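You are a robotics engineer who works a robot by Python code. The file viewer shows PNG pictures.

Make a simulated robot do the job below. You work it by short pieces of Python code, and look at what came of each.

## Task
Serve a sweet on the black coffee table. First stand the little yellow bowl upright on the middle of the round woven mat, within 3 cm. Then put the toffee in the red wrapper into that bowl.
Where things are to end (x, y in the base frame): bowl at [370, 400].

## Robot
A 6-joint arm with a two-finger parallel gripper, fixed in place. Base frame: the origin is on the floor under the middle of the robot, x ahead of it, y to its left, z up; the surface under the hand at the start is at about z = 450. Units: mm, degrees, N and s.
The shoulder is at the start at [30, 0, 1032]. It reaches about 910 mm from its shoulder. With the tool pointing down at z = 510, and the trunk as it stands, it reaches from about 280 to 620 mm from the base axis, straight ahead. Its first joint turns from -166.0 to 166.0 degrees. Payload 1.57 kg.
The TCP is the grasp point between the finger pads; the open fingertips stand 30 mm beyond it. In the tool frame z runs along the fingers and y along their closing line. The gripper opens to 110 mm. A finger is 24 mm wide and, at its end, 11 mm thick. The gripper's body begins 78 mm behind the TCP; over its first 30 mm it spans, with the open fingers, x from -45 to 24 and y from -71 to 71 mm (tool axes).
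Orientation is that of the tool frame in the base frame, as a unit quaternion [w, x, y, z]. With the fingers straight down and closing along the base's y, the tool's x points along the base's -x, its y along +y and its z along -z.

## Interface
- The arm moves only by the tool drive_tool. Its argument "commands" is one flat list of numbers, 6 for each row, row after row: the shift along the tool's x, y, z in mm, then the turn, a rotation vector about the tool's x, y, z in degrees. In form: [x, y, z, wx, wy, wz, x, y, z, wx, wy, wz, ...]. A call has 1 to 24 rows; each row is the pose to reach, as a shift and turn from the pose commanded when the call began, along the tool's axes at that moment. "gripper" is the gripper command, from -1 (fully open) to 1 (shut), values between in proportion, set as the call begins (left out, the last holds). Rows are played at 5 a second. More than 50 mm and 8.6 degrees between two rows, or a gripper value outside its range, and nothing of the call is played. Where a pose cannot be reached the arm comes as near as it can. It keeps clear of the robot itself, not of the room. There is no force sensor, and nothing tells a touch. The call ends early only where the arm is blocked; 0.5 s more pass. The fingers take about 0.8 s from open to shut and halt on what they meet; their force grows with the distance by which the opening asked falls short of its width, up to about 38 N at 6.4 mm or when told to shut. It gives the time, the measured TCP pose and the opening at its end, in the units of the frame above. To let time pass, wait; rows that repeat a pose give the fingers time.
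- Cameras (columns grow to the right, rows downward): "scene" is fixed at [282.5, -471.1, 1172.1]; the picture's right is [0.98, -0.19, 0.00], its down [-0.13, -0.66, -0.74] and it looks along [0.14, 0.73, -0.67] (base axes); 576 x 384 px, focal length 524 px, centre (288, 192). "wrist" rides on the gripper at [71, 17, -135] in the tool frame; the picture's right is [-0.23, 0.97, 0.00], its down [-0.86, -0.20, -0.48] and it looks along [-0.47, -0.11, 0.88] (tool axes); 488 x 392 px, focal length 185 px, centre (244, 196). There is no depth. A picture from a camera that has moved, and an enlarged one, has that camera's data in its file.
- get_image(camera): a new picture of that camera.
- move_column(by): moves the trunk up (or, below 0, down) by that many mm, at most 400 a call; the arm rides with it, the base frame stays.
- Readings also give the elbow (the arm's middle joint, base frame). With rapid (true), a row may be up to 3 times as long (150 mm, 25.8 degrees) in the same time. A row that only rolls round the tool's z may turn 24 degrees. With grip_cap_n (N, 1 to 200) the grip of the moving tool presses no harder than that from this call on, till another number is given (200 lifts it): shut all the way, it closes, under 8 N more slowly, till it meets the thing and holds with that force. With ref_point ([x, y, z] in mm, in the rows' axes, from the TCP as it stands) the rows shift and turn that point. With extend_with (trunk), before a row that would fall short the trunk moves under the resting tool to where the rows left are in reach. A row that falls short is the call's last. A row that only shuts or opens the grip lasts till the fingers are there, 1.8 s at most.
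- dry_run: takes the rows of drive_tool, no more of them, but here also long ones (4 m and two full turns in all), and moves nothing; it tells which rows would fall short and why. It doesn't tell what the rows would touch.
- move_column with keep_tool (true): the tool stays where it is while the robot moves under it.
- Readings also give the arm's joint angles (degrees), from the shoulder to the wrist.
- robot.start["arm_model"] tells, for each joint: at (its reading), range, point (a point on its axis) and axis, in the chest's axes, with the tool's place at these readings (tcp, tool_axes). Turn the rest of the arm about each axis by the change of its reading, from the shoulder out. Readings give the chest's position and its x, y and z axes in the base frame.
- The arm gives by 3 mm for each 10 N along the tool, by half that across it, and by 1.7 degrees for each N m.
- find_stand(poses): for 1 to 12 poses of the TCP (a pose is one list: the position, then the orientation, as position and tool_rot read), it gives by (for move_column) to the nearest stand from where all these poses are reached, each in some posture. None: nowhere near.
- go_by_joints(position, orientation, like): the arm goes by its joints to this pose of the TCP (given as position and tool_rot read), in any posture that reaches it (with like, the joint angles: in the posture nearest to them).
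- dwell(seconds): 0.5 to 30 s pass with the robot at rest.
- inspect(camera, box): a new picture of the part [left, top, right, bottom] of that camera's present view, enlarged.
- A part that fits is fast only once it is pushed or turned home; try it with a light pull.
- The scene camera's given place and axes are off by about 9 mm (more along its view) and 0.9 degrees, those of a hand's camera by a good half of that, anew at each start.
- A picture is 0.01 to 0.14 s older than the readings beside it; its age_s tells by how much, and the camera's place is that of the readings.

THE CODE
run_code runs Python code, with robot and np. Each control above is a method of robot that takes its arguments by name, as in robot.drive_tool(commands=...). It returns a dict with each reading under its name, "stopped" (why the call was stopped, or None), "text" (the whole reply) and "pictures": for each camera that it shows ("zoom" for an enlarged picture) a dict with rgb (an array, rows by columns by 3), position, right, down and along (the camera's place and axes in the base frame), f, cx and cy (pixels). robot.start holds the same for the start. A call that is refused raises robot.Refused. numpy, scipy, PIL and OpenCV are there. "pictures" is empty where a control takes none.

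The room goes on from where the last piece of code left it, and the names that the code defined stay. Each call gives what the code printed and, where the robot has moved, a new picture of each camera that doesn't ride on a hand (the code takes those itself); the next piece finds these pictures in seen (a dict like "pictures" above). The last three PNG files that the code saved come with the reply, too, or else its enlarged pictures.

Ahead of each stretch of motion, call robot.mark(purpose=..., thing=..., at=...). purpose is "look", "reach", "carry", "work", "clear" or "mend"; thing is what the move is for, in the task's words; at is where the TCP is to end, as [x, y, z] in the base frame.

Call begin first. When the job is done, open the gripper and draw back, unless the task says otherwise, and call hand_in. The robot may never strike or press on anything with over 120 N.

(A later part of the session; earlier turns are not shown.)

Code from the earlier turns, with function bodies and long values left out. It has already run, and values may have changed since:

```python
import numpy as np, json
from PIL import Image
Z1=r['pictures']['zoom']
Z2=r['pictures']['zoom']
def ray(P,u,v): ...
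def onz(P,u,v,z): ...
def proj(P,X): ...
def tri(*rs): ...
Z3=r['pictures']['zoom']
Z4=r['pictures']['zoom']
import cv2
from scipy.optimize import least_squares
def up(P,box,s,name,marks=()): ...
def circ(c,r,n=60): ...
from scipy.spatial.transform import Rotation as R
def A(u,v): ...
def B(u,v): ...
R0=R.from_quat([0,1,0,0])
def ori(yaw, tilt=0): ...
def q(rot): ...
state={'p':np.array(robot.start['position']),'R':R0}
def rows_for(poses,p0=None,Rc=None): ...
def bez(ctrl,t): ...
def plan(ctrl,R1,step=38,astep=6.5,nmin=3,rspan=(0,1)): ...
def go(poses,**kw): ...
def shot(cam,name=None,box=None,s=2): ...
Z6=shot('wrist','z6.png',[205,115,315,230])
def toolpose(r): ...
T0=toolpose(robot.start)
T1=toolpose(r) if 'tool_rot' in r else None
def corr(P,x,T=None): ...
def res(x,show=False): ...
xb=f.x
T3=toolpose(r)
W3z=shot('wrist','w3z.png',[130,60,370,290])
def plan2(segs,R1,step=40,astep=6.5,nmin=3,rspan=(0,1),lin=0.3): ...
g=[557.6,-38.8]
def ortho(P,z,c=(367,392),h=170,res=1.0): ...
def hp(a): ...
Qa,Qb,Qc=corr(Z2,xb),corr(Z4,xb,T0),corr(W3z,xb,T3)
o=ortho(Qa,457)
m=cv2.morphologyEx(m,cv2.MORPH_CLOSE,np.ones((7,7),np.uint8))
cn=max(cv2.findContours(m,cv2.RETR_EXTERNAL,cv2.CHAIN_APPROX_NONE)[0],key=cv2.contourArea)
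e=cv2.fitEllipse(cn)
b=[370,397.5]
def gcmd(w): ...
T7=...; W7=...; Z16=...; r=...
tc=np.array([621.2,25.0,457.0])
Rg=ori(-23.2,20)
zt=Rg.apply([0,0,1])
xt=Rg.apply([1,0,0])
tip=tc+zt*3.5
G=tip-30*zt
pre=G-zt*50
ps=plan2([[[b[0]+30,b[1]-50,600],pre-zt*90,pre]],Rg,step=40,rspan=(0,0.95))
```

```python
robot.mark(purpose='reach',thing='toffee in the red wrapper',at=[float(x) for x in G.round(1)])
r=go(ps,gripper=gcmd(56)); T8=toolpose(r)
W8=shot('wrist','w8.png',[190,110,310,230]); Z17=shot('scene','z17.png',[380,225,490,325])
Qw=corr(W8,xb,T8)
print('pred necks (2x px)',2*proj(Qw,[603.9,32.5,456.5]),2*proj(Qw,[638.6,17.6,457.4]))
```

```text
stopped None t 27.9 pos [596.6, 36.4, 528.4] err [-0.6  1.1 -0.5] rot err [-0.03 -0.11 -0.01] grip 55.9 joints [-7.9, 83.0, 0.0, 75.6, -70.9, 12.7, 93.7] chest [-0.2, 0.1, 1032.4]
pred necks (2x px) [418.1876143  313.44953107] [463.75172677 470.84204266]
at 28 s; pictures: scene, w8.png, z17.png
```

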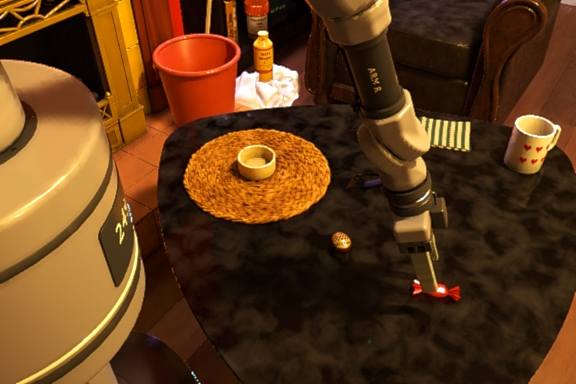

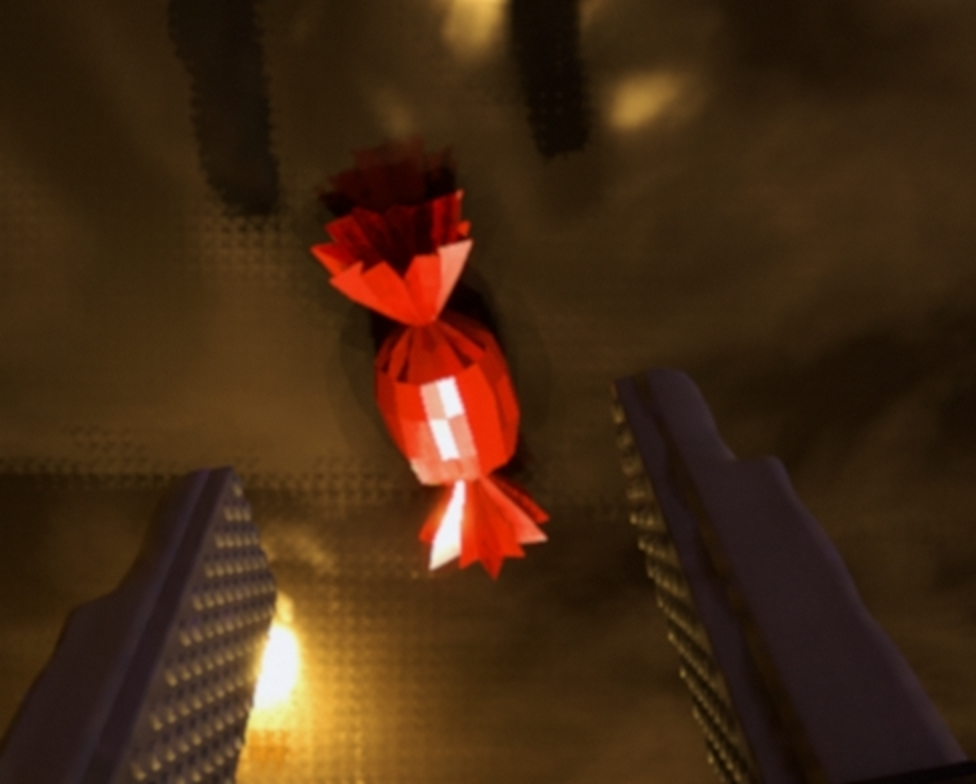

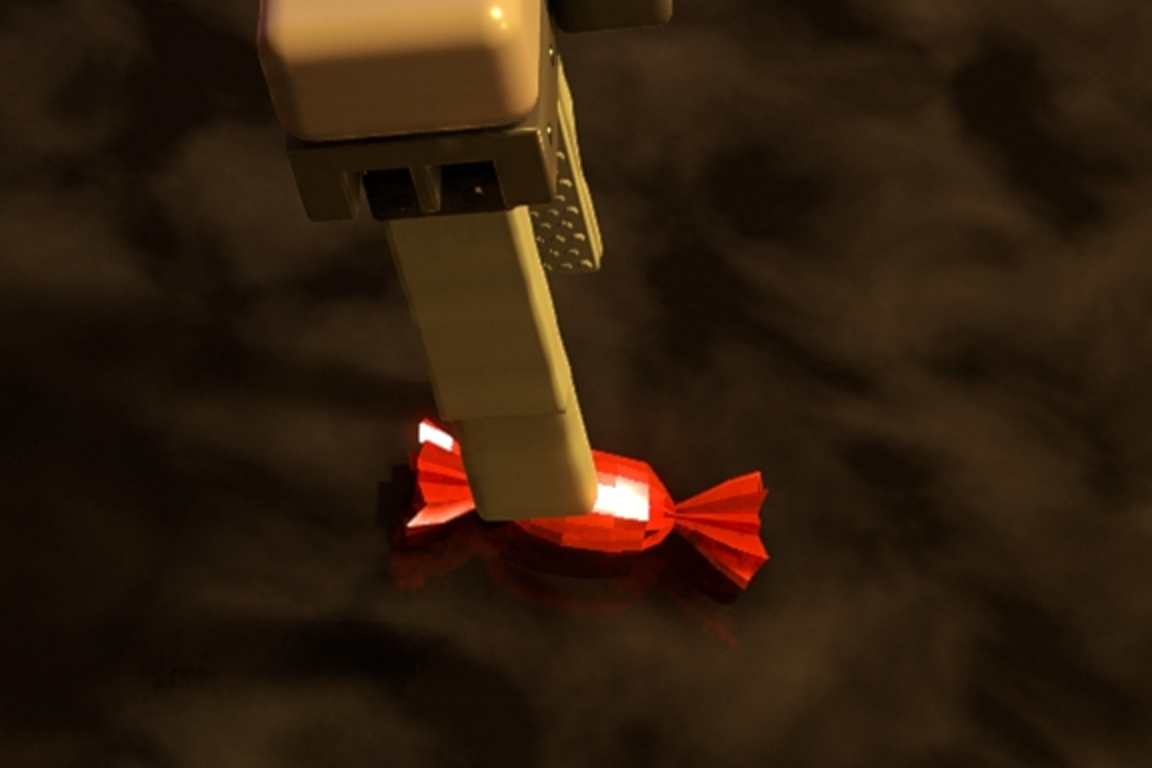

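```python
Q1=corr(Z1,xb)
n1=tri(ray(Q1,*A(472,181)),ray(Qw,421/2,325/2),ray(corr(Z3,xb,T0),*B(843,456))); n2=tri(ray(Q1,*A(737,222)),ray(Qw,470/2,474/2),ray(corr(Z6,xb,T1),336,319))
print(n1,n2)
tc2=(n1[0]+n2[0])/2; ax=n2[0]-n1[0]; ax[2]=0; ax/=np.linalg.norm(ax); lat=np.array([-ax[1],ax[0],0]); print(tc2,np.degrees(np.arctan2(ax[1],ax[0])))
for n,p in dict(a=(311,249),b=(470,226),c=(548,518),d=(421,535),bl=(376,385),br=(520,418)).items():
    X=onz(Qw,p[0]/2,p[1]/2,tc2[2])-tc2; print(n,round(X@ax,1),round(X@lat,1))
for n,p in dict(e1a=(362,77),e1b=(338,238),e2a=(868,157),e2b=(845,333)).items():
    X=onz(Q1,*A(*p),tc2[2])-tc2; print(n,round(X@ax,1),round(X@lat,1))
# bowl on mat
Q7=corr(W7,xb,T7); Q16=corr(Z16,xb)
p7=[(u/2,v/2) for u,v in [(244,420),(262,510),(330,580),(440,613),(540,594),(620,525),(650,430),(630,340),(560,268),(450,238),(350,258),(275,325)]]
p16=[(u/2,v/2) for u,v in [(388,315),(410,268),(470,229),(550,215),(630,227),(400,358),(460,402),(550,417),(630,403)]]
for z in (492,494,496,498):
    o=[]
    for P,pp in((Q7,p7),(Q16,p16)):
        X=np.array([onz(P,u,v,z) for u,v in pp]); o.append(least_squares(lambda q:np.hypot(X[:,0]-q[0],X[:,1]-q[1])-q[2],[370,400,39]).x.round(1))
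    print(z,o)
# floor depth: far floor edge in scene view
pf=[(u/2,v/2) for u,v in [(432,366),(480,335),(550,323),(620,333),(662,354)]]
for z in (460,463,466,469):
    X=np.array([onz(Q16,u,v,z) for u,v in pf]); print(z,np.hypot(X[:,0]-371,X[:,1]-398.5).round(1))
pf=[(u/2,v/2) for u,v in [(289,375),(310,450),(380,510),(445,524),(520,508),(590,455)]]
for z in (460,463,466,469):
    X=np.array([onz(Q7,u,v,z) for u,v in pf]); print(z,np.hypot(X[:,0]-371,X[:,1]-398.5).round(1))
```

```text
(array([604.11303138,  32.28936517, 457.53838188]), [np.float64(0.8641118458521138), np.float64(1.1845734240627837), np.float64(0.5186132891072196)]) (array([639.2493401 ,  17.89927409, 457.16657747]), [np.float64(0.638191370857682), np.float64(0.8328679094010868), np.float64(0.2619972699055566)])
[621.68118574  25.09431963 457.35247967] -22.27157510648359
a -37.1 -13.3
b -34.0 12.5
c 36.7 13.0
d 33.4 -12.9
bl -7.0 -11.0
br 8.5 12.6
e1a -35.9 15.8
e1b -38.6 -15.1
e2a 37.6 15.3
e2b 33.1 -17.8
492 [array([371.7, 399.8,  40.1]), array([371.3, 401.7,  40.5])]
494 [array([370.9, 399.4,  39.7]), array([371. , 399.1,  40.4])]
496 [array([370.2, 399. ,  39.3]), array([370.7, 396.6,  40.3])]
498 [array([369.4, 398.6,  38.9]), array([370.4, 394. ,  40.2])]
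460 [40.  41.4 40.5 38.9 37.4]
463 [37.6 38.  36.6 35.5 34.9]
466 [35.5 34.6 32.8 32.1 32.6]
469 [33.7 31.4 28.9 28.9 30.6]
460 [34.5 35.2 35.8 36.2 36.8 38.6]
463 [34.  34.2 34.3 34.6 35.3 37.6]
466 [33.7 33.2 32.8 33.  33.9 36.6]
469 [33.3 32.3 31.4 31.4 32.5 35.7]
at 28 s; pictures: none, as the robot has not moved
```

```python
Rg=ori(-22.8,20); zt=Rg.apply([0,0,1]); G=tc2+zt*3.5-30*zt; print(G)
r=go(plan2([[G]],Rg,step=18,lin=0.3)); T9a=toolpose(r)
W9a=shot('wrist','w9a.png',[190,110,310,230])
r=go([(state['p'],state['R'])],gripper=1); T9b=toolpose(r)
if 15<r['grip_width']<32:
    robot.mark(purpose='carry',thing='toffee in the red wrapper',at=[371,399,515])
    r=go(plan2([[G+np.array([-3,2,20])]],Rg,step=10)); T9=toolpose(r)
W9=shot('wrist','w9.png',[190,110,310,230]); Z18=shot('scene','z18.png',[380,225,490,325])
```

```text
[613.3258479   28.60658024 482.25433413]
stopped None t 29.1 pos [613.2, 28.2, 482.1] err [-0.1 -0.4 -0.2] rot err [-0.15  0.3   0.04] grip 55.9 joints [-6.8, 92.4, 0.0, 61.9, -53.3, 14.8, 73.3] chest [-0.1, 0.1, 1032.4]
stopped None t 30.0 pos [613.2, 28.1, 482.0] err [-0.1 -0.5 -0.3] rot err [-0.04  0.28  0.06] grip 23.1 joints [-6.8, 92.4, 0.0, 62.0, -53.5, 14.7, 73.5] chest [-0.1, 0.1, 1032.4]
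stopped None t 31.1 pos [610.5, 30.6, 502.1] err [ 0.2 -0.  -0.2] rot err [0.01 0.04 0.2 ] grip 23.1 joints [-7.0, 88.6, 0.0, 67.1, -58.6, 13.7, 79.4] chest [-0.1, 0.1, 1032.4]
at 31 s; pictures: scene, w9a.png, w9.png, z18.png
```

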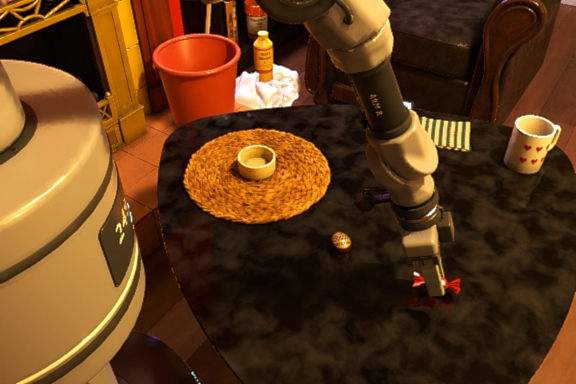

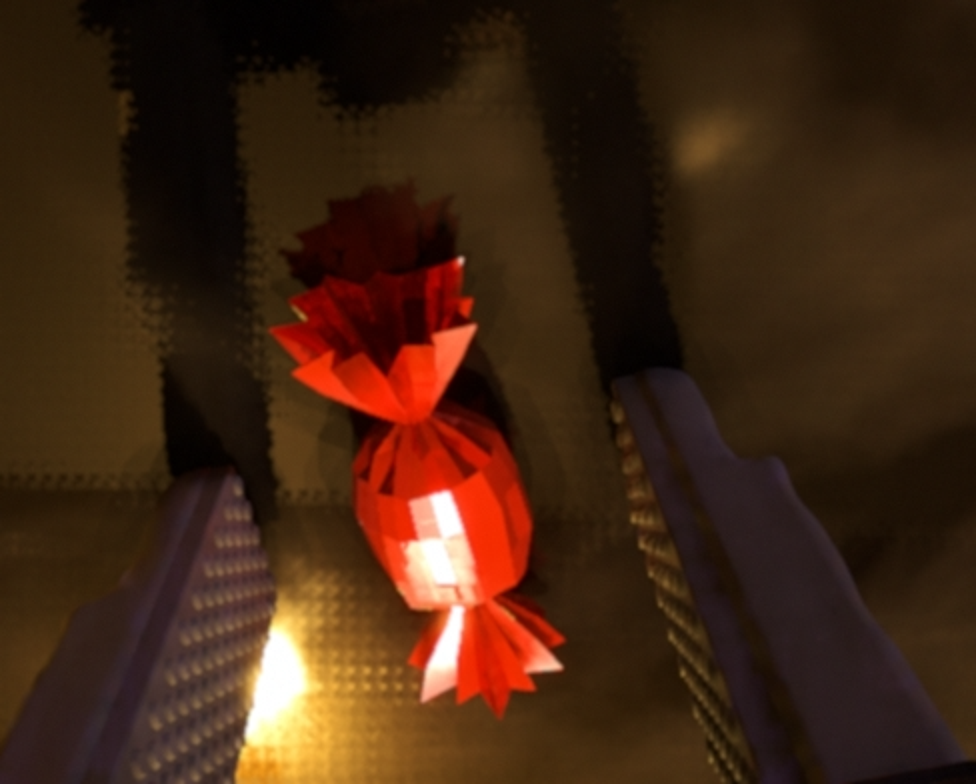

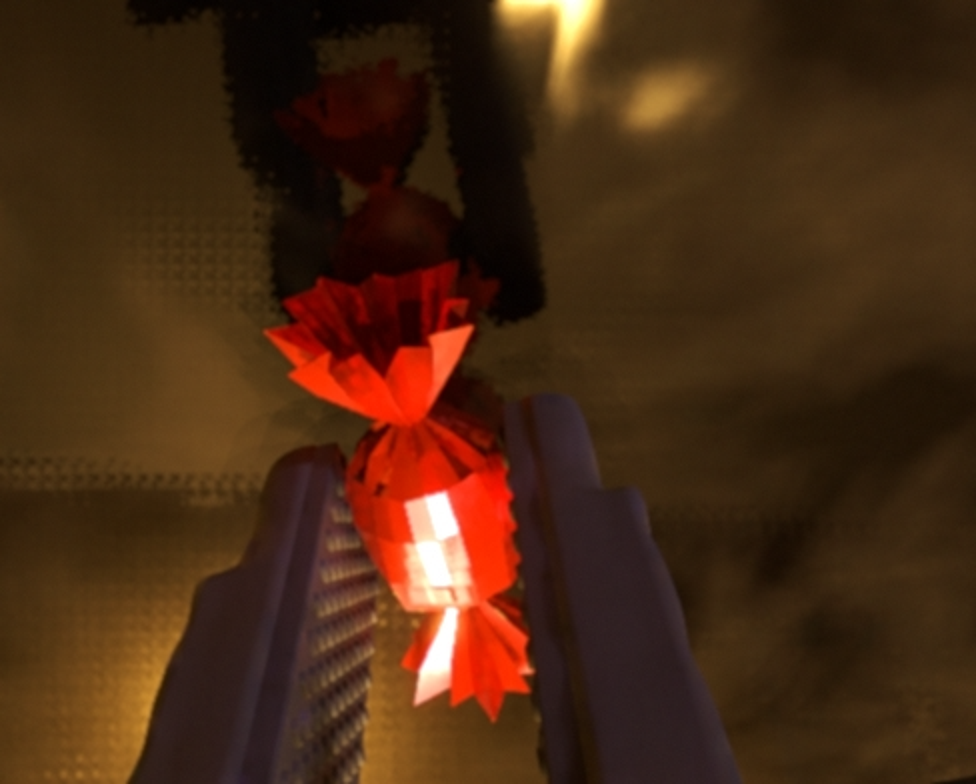

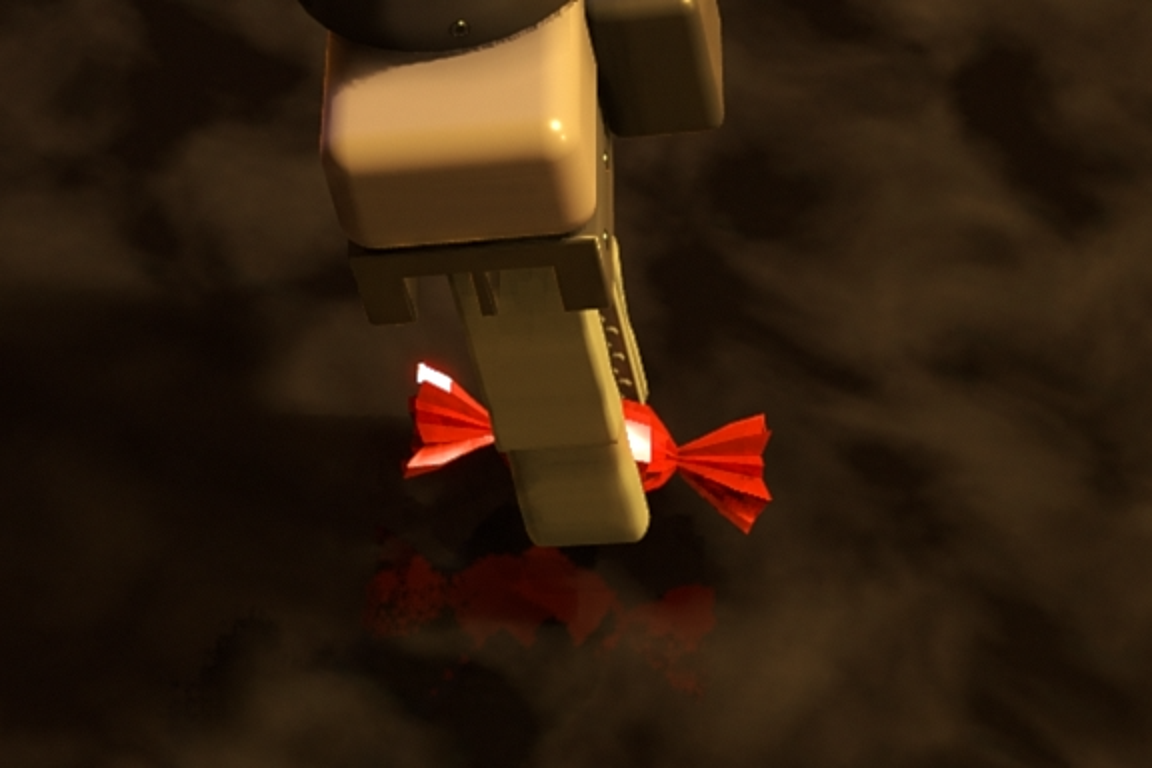

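```python
AM=robot.start['arm_model']; chest=np.array([0,0,1032.4])
def fk(qd):
    Rt=R.identity(); t=np.zeros(3)
    for a,p,q0,qq in zip(AM['axis'],AM['point'],AM['at'],qd):
        a=np.array(a,float)
        if not a.any(): continue
        Ri=R.from_rotvec(a/np.linalg.norm(a)*(qq-q0),degrees=True); p=np.array(p); t=t+Rt.apply(p-Ri.apply(p)); Rt=Rt*Ri
    return Rt.apply(AM['tcp'])+t+chest,Rt*R0
def ik(p,Rw,q0):
    def f(x):
        P,Rr=fk(x); return np.r_[P-p,(Rr*Rw.inv()).as_rotvec(degrees=True)*5,1e-4*(x-q0)]
    s=least_squares(f,q0); return s.x,np.abs(s.fun[:6]).max()
c_tool=T9b[1].inv().apply(tc2-T9b[0]); c_tool[1]=0; print('toffee centre in tool',c_tool)
yawB=32; Rp=ori(yawB,-9); ub=np.array([np.cos(np.radians(yawB)),np.sin(np.radians(yawB)),0])
bc=np.array([370.8,399.2,0]); Cp=bc-4.5*ub+[0,0,491]; Pp=Cp-Rp.apply(c_tool); print('place TCP',Pp)
top=Pp+[0,0,42]
ps=plan2([[state['p']+[-8,8,85],[490,220,585],top+[0,0,55],top]],Rp,step=38,rspan=(0.03,0.92),lin=0.2)
qq=np.array(r['joint angles']); worst=0
for p,Rw in ps+[(Pp,Rp)]:
    qq,e=ik(p,Rw,qq); worst=max(worst,e); print(p.round(0),qq.round(0),round(e,2))
if worst<0.5:
    robot.mark(purpose='carry',thing='toffee in the red wrapper',at=[float(x) for x in Pp.round(1)])
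    r=go(ps); T10=toolpose(r)
    W10=shot('wrist','w10.png',[180,115,320,245]); Z19=shot('scene','z19.png',[210,110,310,200])
```

```text
toffee centre in tool [-0.12255774  0.         26.23222997]
place TCP [370.36119957 398.92580706 516.92843995]
[609.  32. 510.] [ -7.  87.  -0.  69. -60.  14.  81.] 0.0
[606.  36. 521.] [ -8.  85.  -0.  71. -60.  14.  81.] 0.0
[599.  46. 534.] [ -9.  82.  -0.  74. -56.  14.  76.] 0.0
[589.  62. 547.] [-10.  80.  -0.  77. -51.  14.  69.] 0.0
[576.  82. 557.] [-12.  78.  -0.  80. -46.  14.  62.] 0.0
[560. 107. 566.] [-15.  76.  -0.  82. -40.  15.  55.] 0.0
[543. 134. 573.] [-18.  74.  -0.  84. -33.  17.  46.] 0.0
[524. 163. 578.] [-21.  73.  -0.  85. -27.  19.  38.] 0.0
[505. 193. 583.] [-25.  72.  -0.  85. -22.  22.  31.] 0.0
[485. 224. 586.] [-28.  72.  -0.  84. -18.  26.  24.] 0.0
[465. 254. 589.] [-32.  72.  -0.  83. -15.  30.  18.] 0.0
[446. 283. 590.] [-35.  73.  -0.  81. -13.  34.  13.] 0.0
[428. 311. 590.] [-38.  74.  -0.  78. -12.  38.   8.] 0.0
[412. 336. 589.] [-41.  75.  -0.  74. -11.  43.   4.] 0.0
[397. 358. 587.] [-44.  77.  -0.  70. -10.  47.   1.] 0.0
[385. 377. 582.] [-46.  79.  -0.  66. -10.  51.  -2.] 0.0
[376. 390. 575.] [-47.  81.   0.  64. -10.  52.  -1.] 0.0
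[371. 398. 566.] [-48.  82.   0.  62. -10.  52.  -0.] 0.0
[370. 399. 559.] [-48.  84.   0.  60. -10.  52.  -0.] 0.0
[370. 399. 517.] [-48.  91.   0.  52. -10.  53.  -0.] 0.0
stopped None t 35.3 pos [370.5, 399.0, 557.8] err [ 0.1  0.1 -1.1] rot err [-0.17  0.02  0.04] grip 23.0 joints [-48.3, 83.7, 0.0, 60.4, -10.1, 52.1, -0.1] chest [-0.2, 0.1, 1032.4]
at 35 s; pictures: scene, w10.png, z19.png
```

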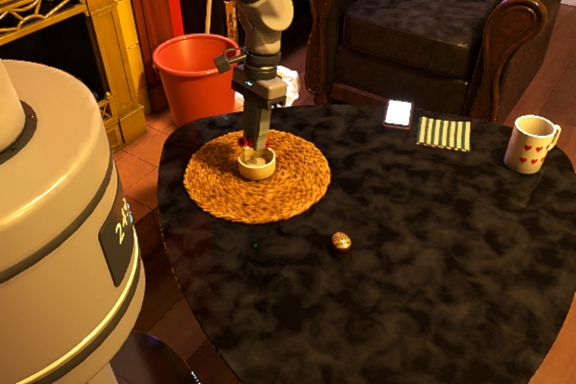

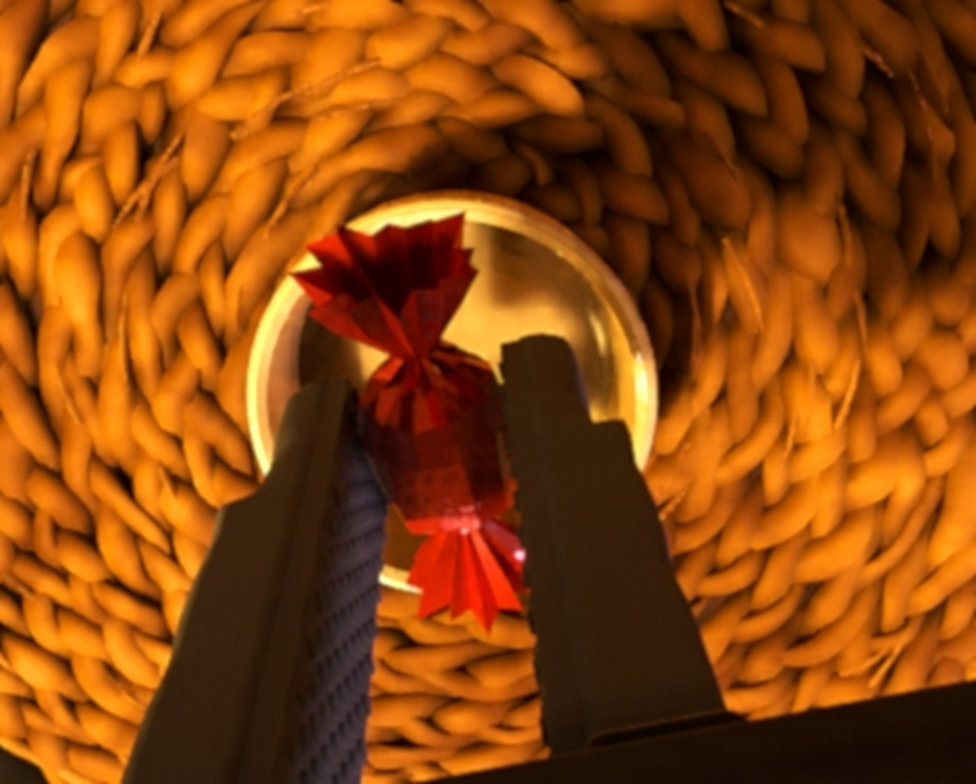

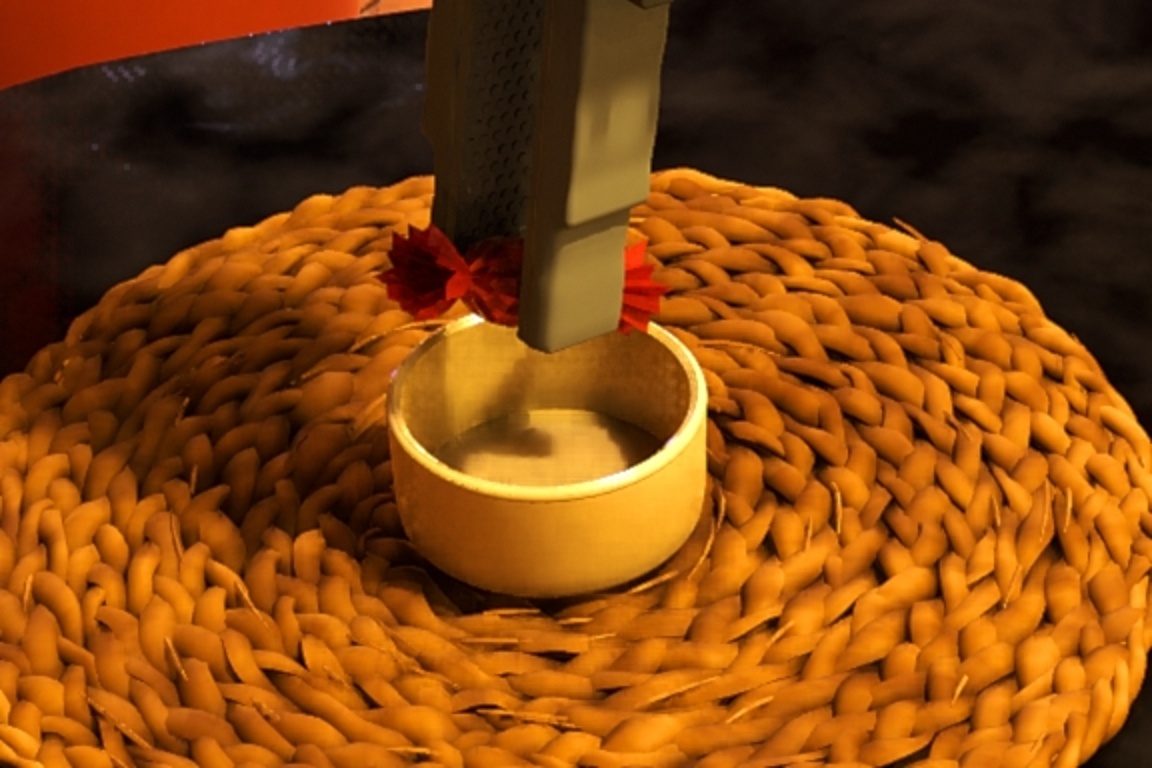

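```python
Qa=corr(W10,xb,T10); Qb=corr(Z19,xb)
X=np.array([onz(Qa,u/2,v/2,495) for u,v in [(247,390),(262,470),(280,285),(360,213),(450,190),(560,222),(635,305),(659,400),(648,465),(400,590)]])
print('rim',least_squares(lambda q:np.hypot(X[:,0]-q[0],X[:,1]-q[1])-q[2],[370,400,39]).x.round(1))
lb=np.array([-ub[1],ub[0],0])
for nw,w in dict(top=(488,632),r1=(523,612),l1=(418,618),l2=(407,582),m=(453,618)).items():
    for ns,s in dict(a=(648,238),b=(655,268),c=(668,290),d=(660,312),e=(646,333)).items():
        X,e=tri(ray(Qa,w[0]/2,w[1]/2),ray(Qb,s[0]/2,s[1]/2))
        if e[0]<1.2: d=X-bc; print(nw,ns,'u',round(d@ub,1),'l',round(d@lb,1),'r',round(np.hypot(d[0],d[1]),1),'z',round(X[2],1),round(e[0],1))
print('neck',tri(ray(Qa,418/2,358/2),ray(Qb,468/2,272/2)),'expected',T10[0]+T10[1].apply(T9b[1].inv().apply(n1[0]-T9b[0])))
```

```text
rim [370.4 398.1  39.8]
top a u 32.1 l -1.0 r 32.1 z 527.1 0.2
top b u 35.1 l -1.5 r 35.1 z 517.8 1.2
r1 b u 37.7 l 4.5 r 38.0 z 511.8 1.0
r1 c u 41.5 l 3.9 r 41.6 z 503.5 0.8
l1 a u 23.1 l -10.9 r 25.6 z 536.3 0.8
l1 b u 25.7 l -11.9 r 28.3 z 527.6 0.6
l1 c u 28.9 l -13.1 r 31.7 z 520.2 0.8
l2 d u 24.1 l -14.3 r 28.1 z 516.1 0.0
m a u 26.9 l -6.0 r 27.6 z 531.7 1.1
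m b u 29.7 l -6.8 r 30.4 z 522.7 0.3
m c u 33.0 l -7.8 r 33.9 z 515.0 0.5
neck (array([351.94373951, 388.19642121, 543.12320091]), [np.float64(0.292348810074075), np.float64(0.29234881007417984)]) expected [352.86805018 388.40488844 541.20625128]
at 35 s; pictures: none, as the robot has not moved
```

```python
Pp2=Pp+np.array([-0.6,-0.7,0.5])
r=go(plan2([[Pp2]],Rp,step=12,lin=0.3)); T11=toolpose(r)
W11=shot('wrist','w11.png',[180,115,320,245]); Z20=shot('scene','z20.png',[210,110,310,200])
```

```text
stopped None t 36.6 pos [369.5, 397.9, 516.3] err [-0.3 -0.3 -1.1] rot err [-0.17  0.02  0.04] grip 23.0 joints [-48.3, 90.9, 0.0, 52.5, -10.4, 52.9, -0.3] chest [0.0, 0.2, 1032.4]
at 37 s; pictures: scene, w11.png, z20.png
```

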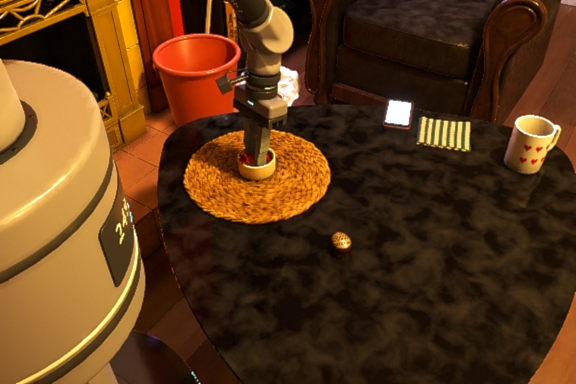

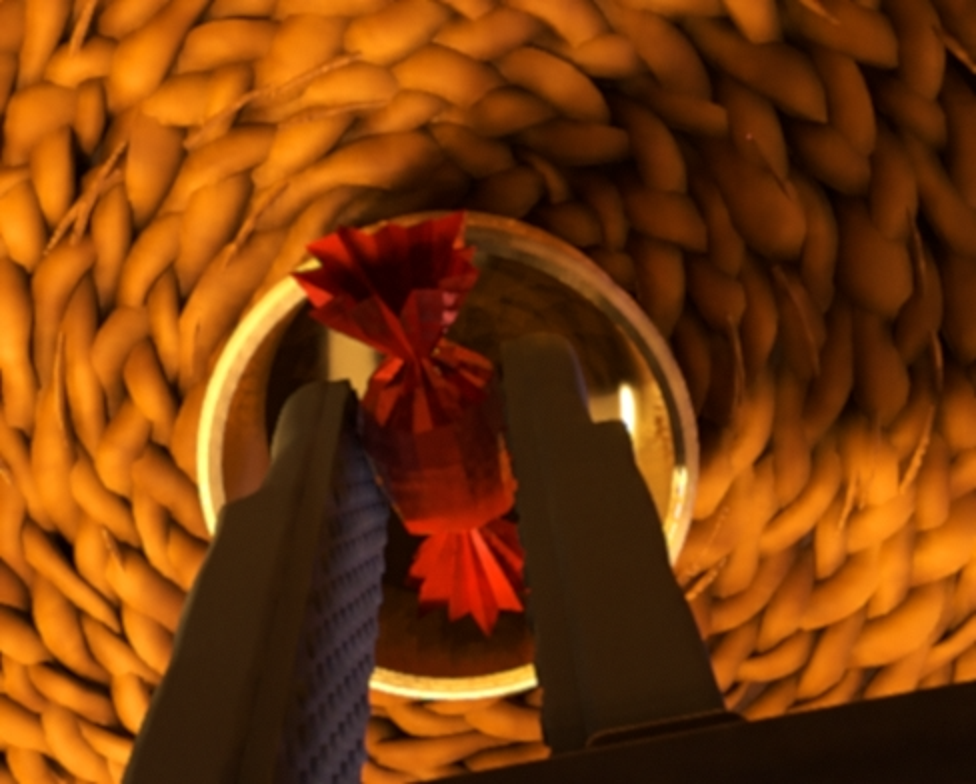

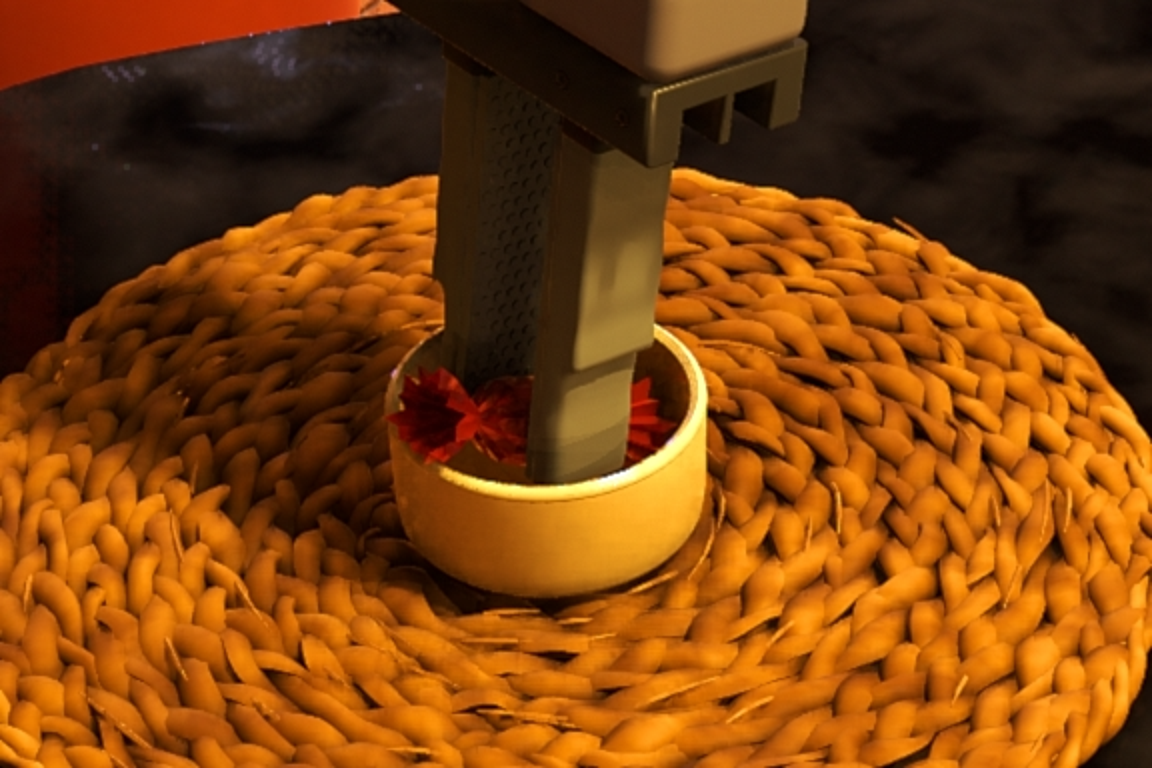

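```python
zt=Rp.apply([0,0,1]); out1=Pp2-zt*40
robot.mark(purpose='clear',thing='toffee in the red wrapper',at=[float(x) for x in out1.round(1)])
r=go([(state['p'],state['R'])],gripper=gcmd(33))
W12=shot('wrist','w12.png',[180,115,320,245])
if r['grip_width']>29:
    r=go(plan2([[out1]],Rp,step=16,lin=0.4)); T13=toolpose(r)
W13=shot('wrist','w13.png',[180,115,320,245]); Z21=shot('scene','z21.png',[210,110,310,200])
```

```text
stopped None t 37.4 pos [369.4, 397.8, 516.5] err [-0.4 -0.4 -0.9] rot err [-0.17  0.02  0.04] grip 33.0 joints [-48.3, 90.8, 0.0, 52.7, -10.3, 52.7, -0.2] chest [-0.1, 0.1, 1032.4]
stopped None t 38.6 pos [375.5, 402.1, 555.7] err [ 0.4  0.6 -1.2] rot err [-0.03 -0.05  0.04] grip 33.0 joints [-48.1, 84.7, 0.0, 58.1, -10.6, 53.5, -0.6] chest [-0.1, 0.0, 1032.4]
at 39 s; pictures: scene, w12.png, w13.png, z21.png
```

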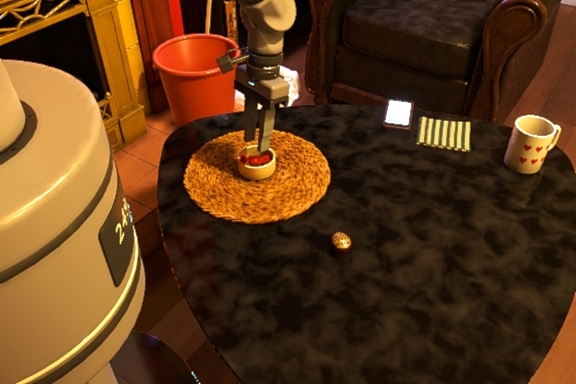

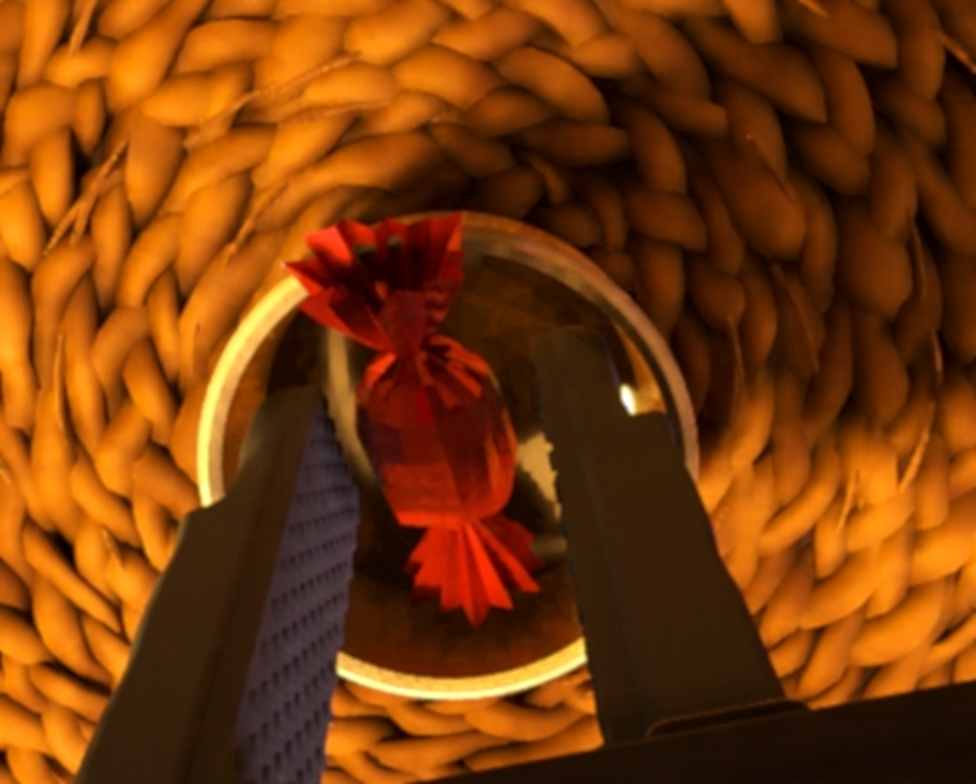

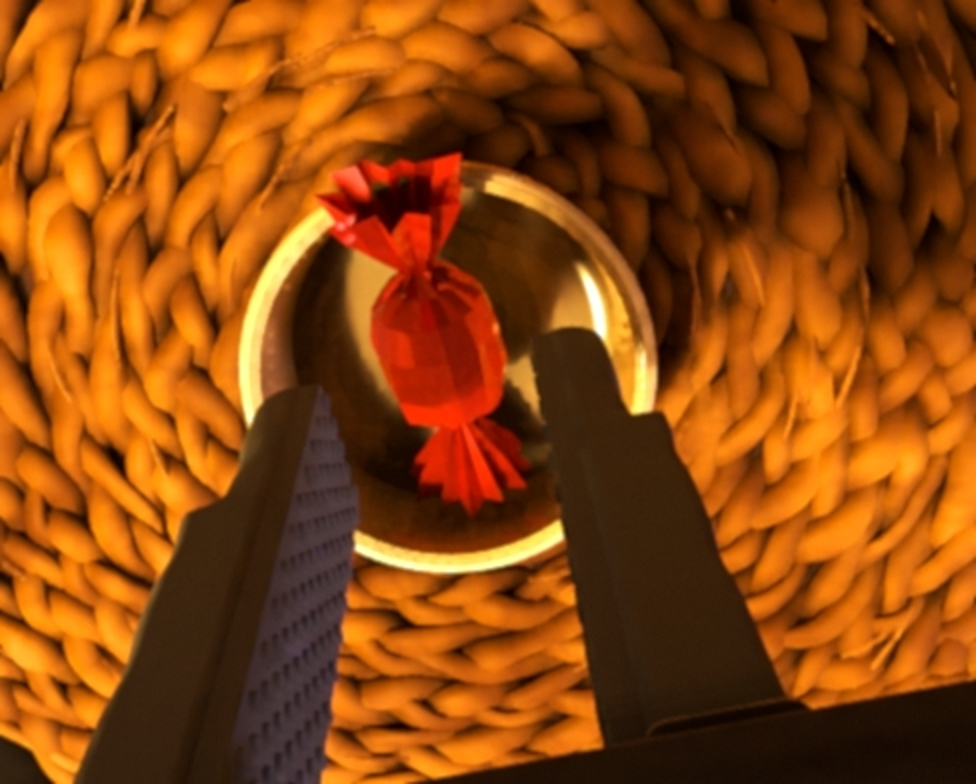

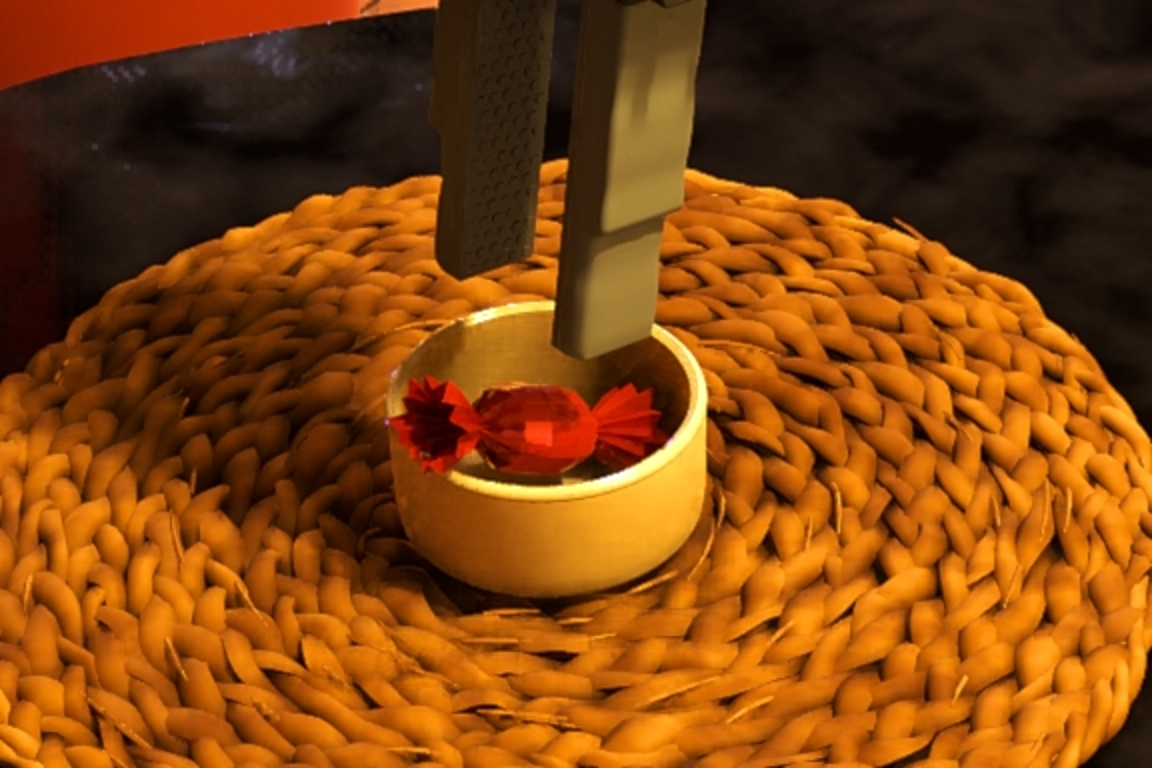

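```python
Qa=corr(W13,xb,T13); Qb=corr(Z21,xb)
a1=tri(ray(Qa,420/2,271/2),ray(Qb,477/2,425/2)); a2=tri(ray(Qa,460/2,420/2),ray(Qb,592/2,420/2)); print(a1,a2,(a1[0]+a2[0])/2)
print('body',tri(ray(Qa,439/2,345/2),ray(Qb,535/2,428/2)))
end=[385,345,690]
robot.mark(purpose='clear',thing='toffee in the red wrapper',at=end)
r=go(plan2([[state['p']+[4,2,70],end]],ori(30,0),step=36),gripper=-1); T14=toolpose(r)
Z22=shot('scene','z22.png',[170,110,350,235]); W14=shot('wrist','w14.png',[190,90,330,210])
```

```text
(array([351.838169  , 385.83668651, 499.12965557]), [np.float64(0.7495059988323943), np.float64(0.7495059988324335)]) (array([381.23870521, 402.90835902, 482.84290296]), [np.float64(0.0717963753934508), np.float64(0.07179637539367509)]) [366.53843711 394.37252277 490.98627927]
body (array([366.17167862, 393.68880432, 489.80772201]), [np.float64(0.17769218680355484), np.float64(0.1776921868035866)])
stopped None t 40.4 pos [384.4, 344.8, 688.6] err [-0.6 -0.2 -1.4] rot err [ 0.14 -0.08  0.02] grip 110.1 joints [-44.2, 56.6, 0.0, 93.9, -8.9, 33.9, 5.7] chest [-0.2, 0.1, 1032.4]
at 40 s; pictures: scene, z22.png, w14.png
```

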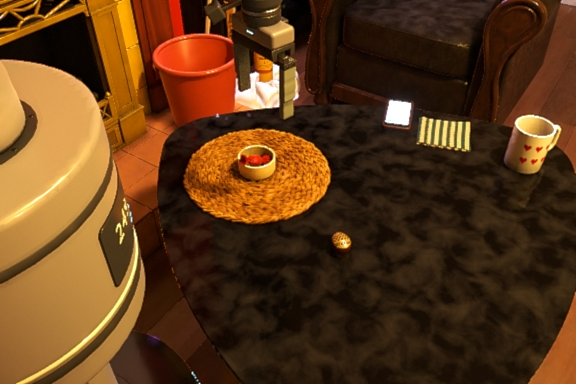

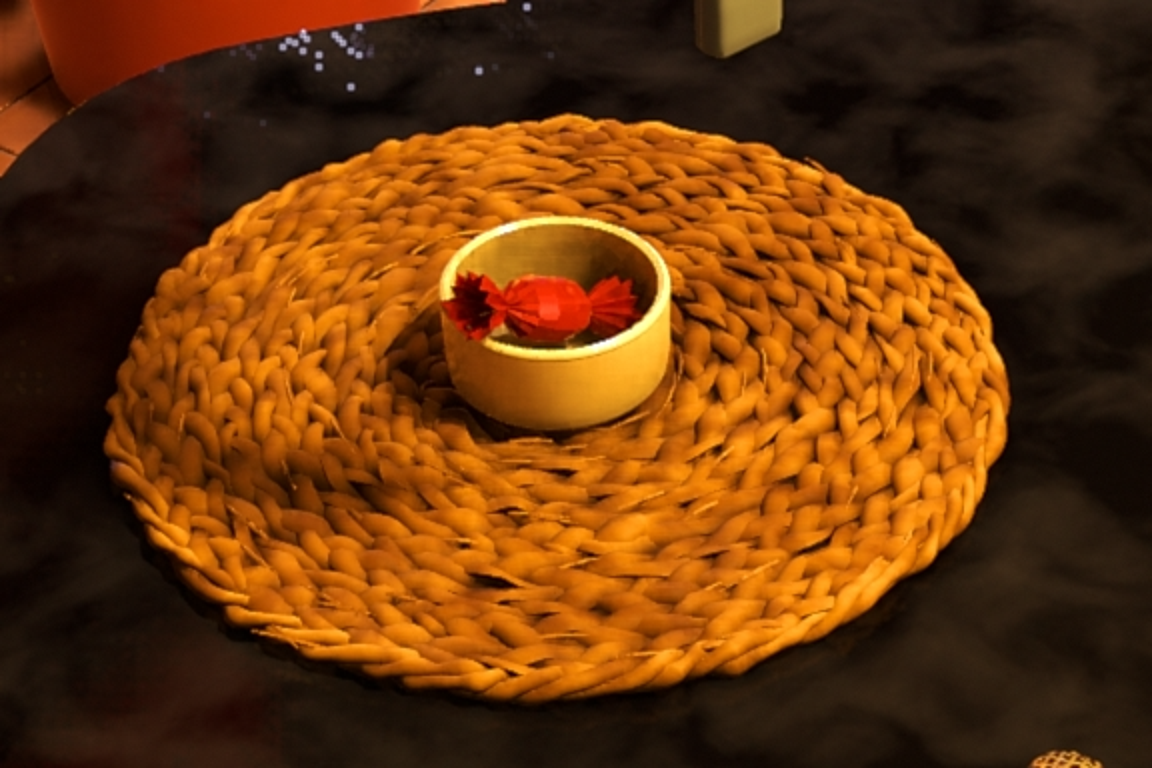

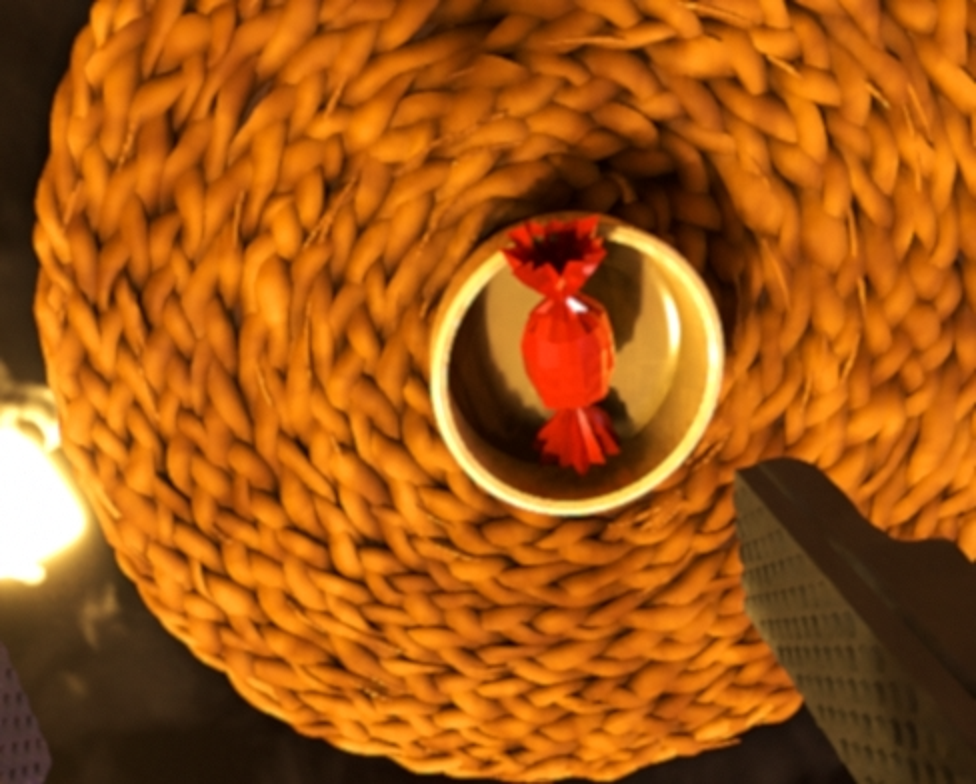

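Request:
hand_in()

```text
Handed in.
```

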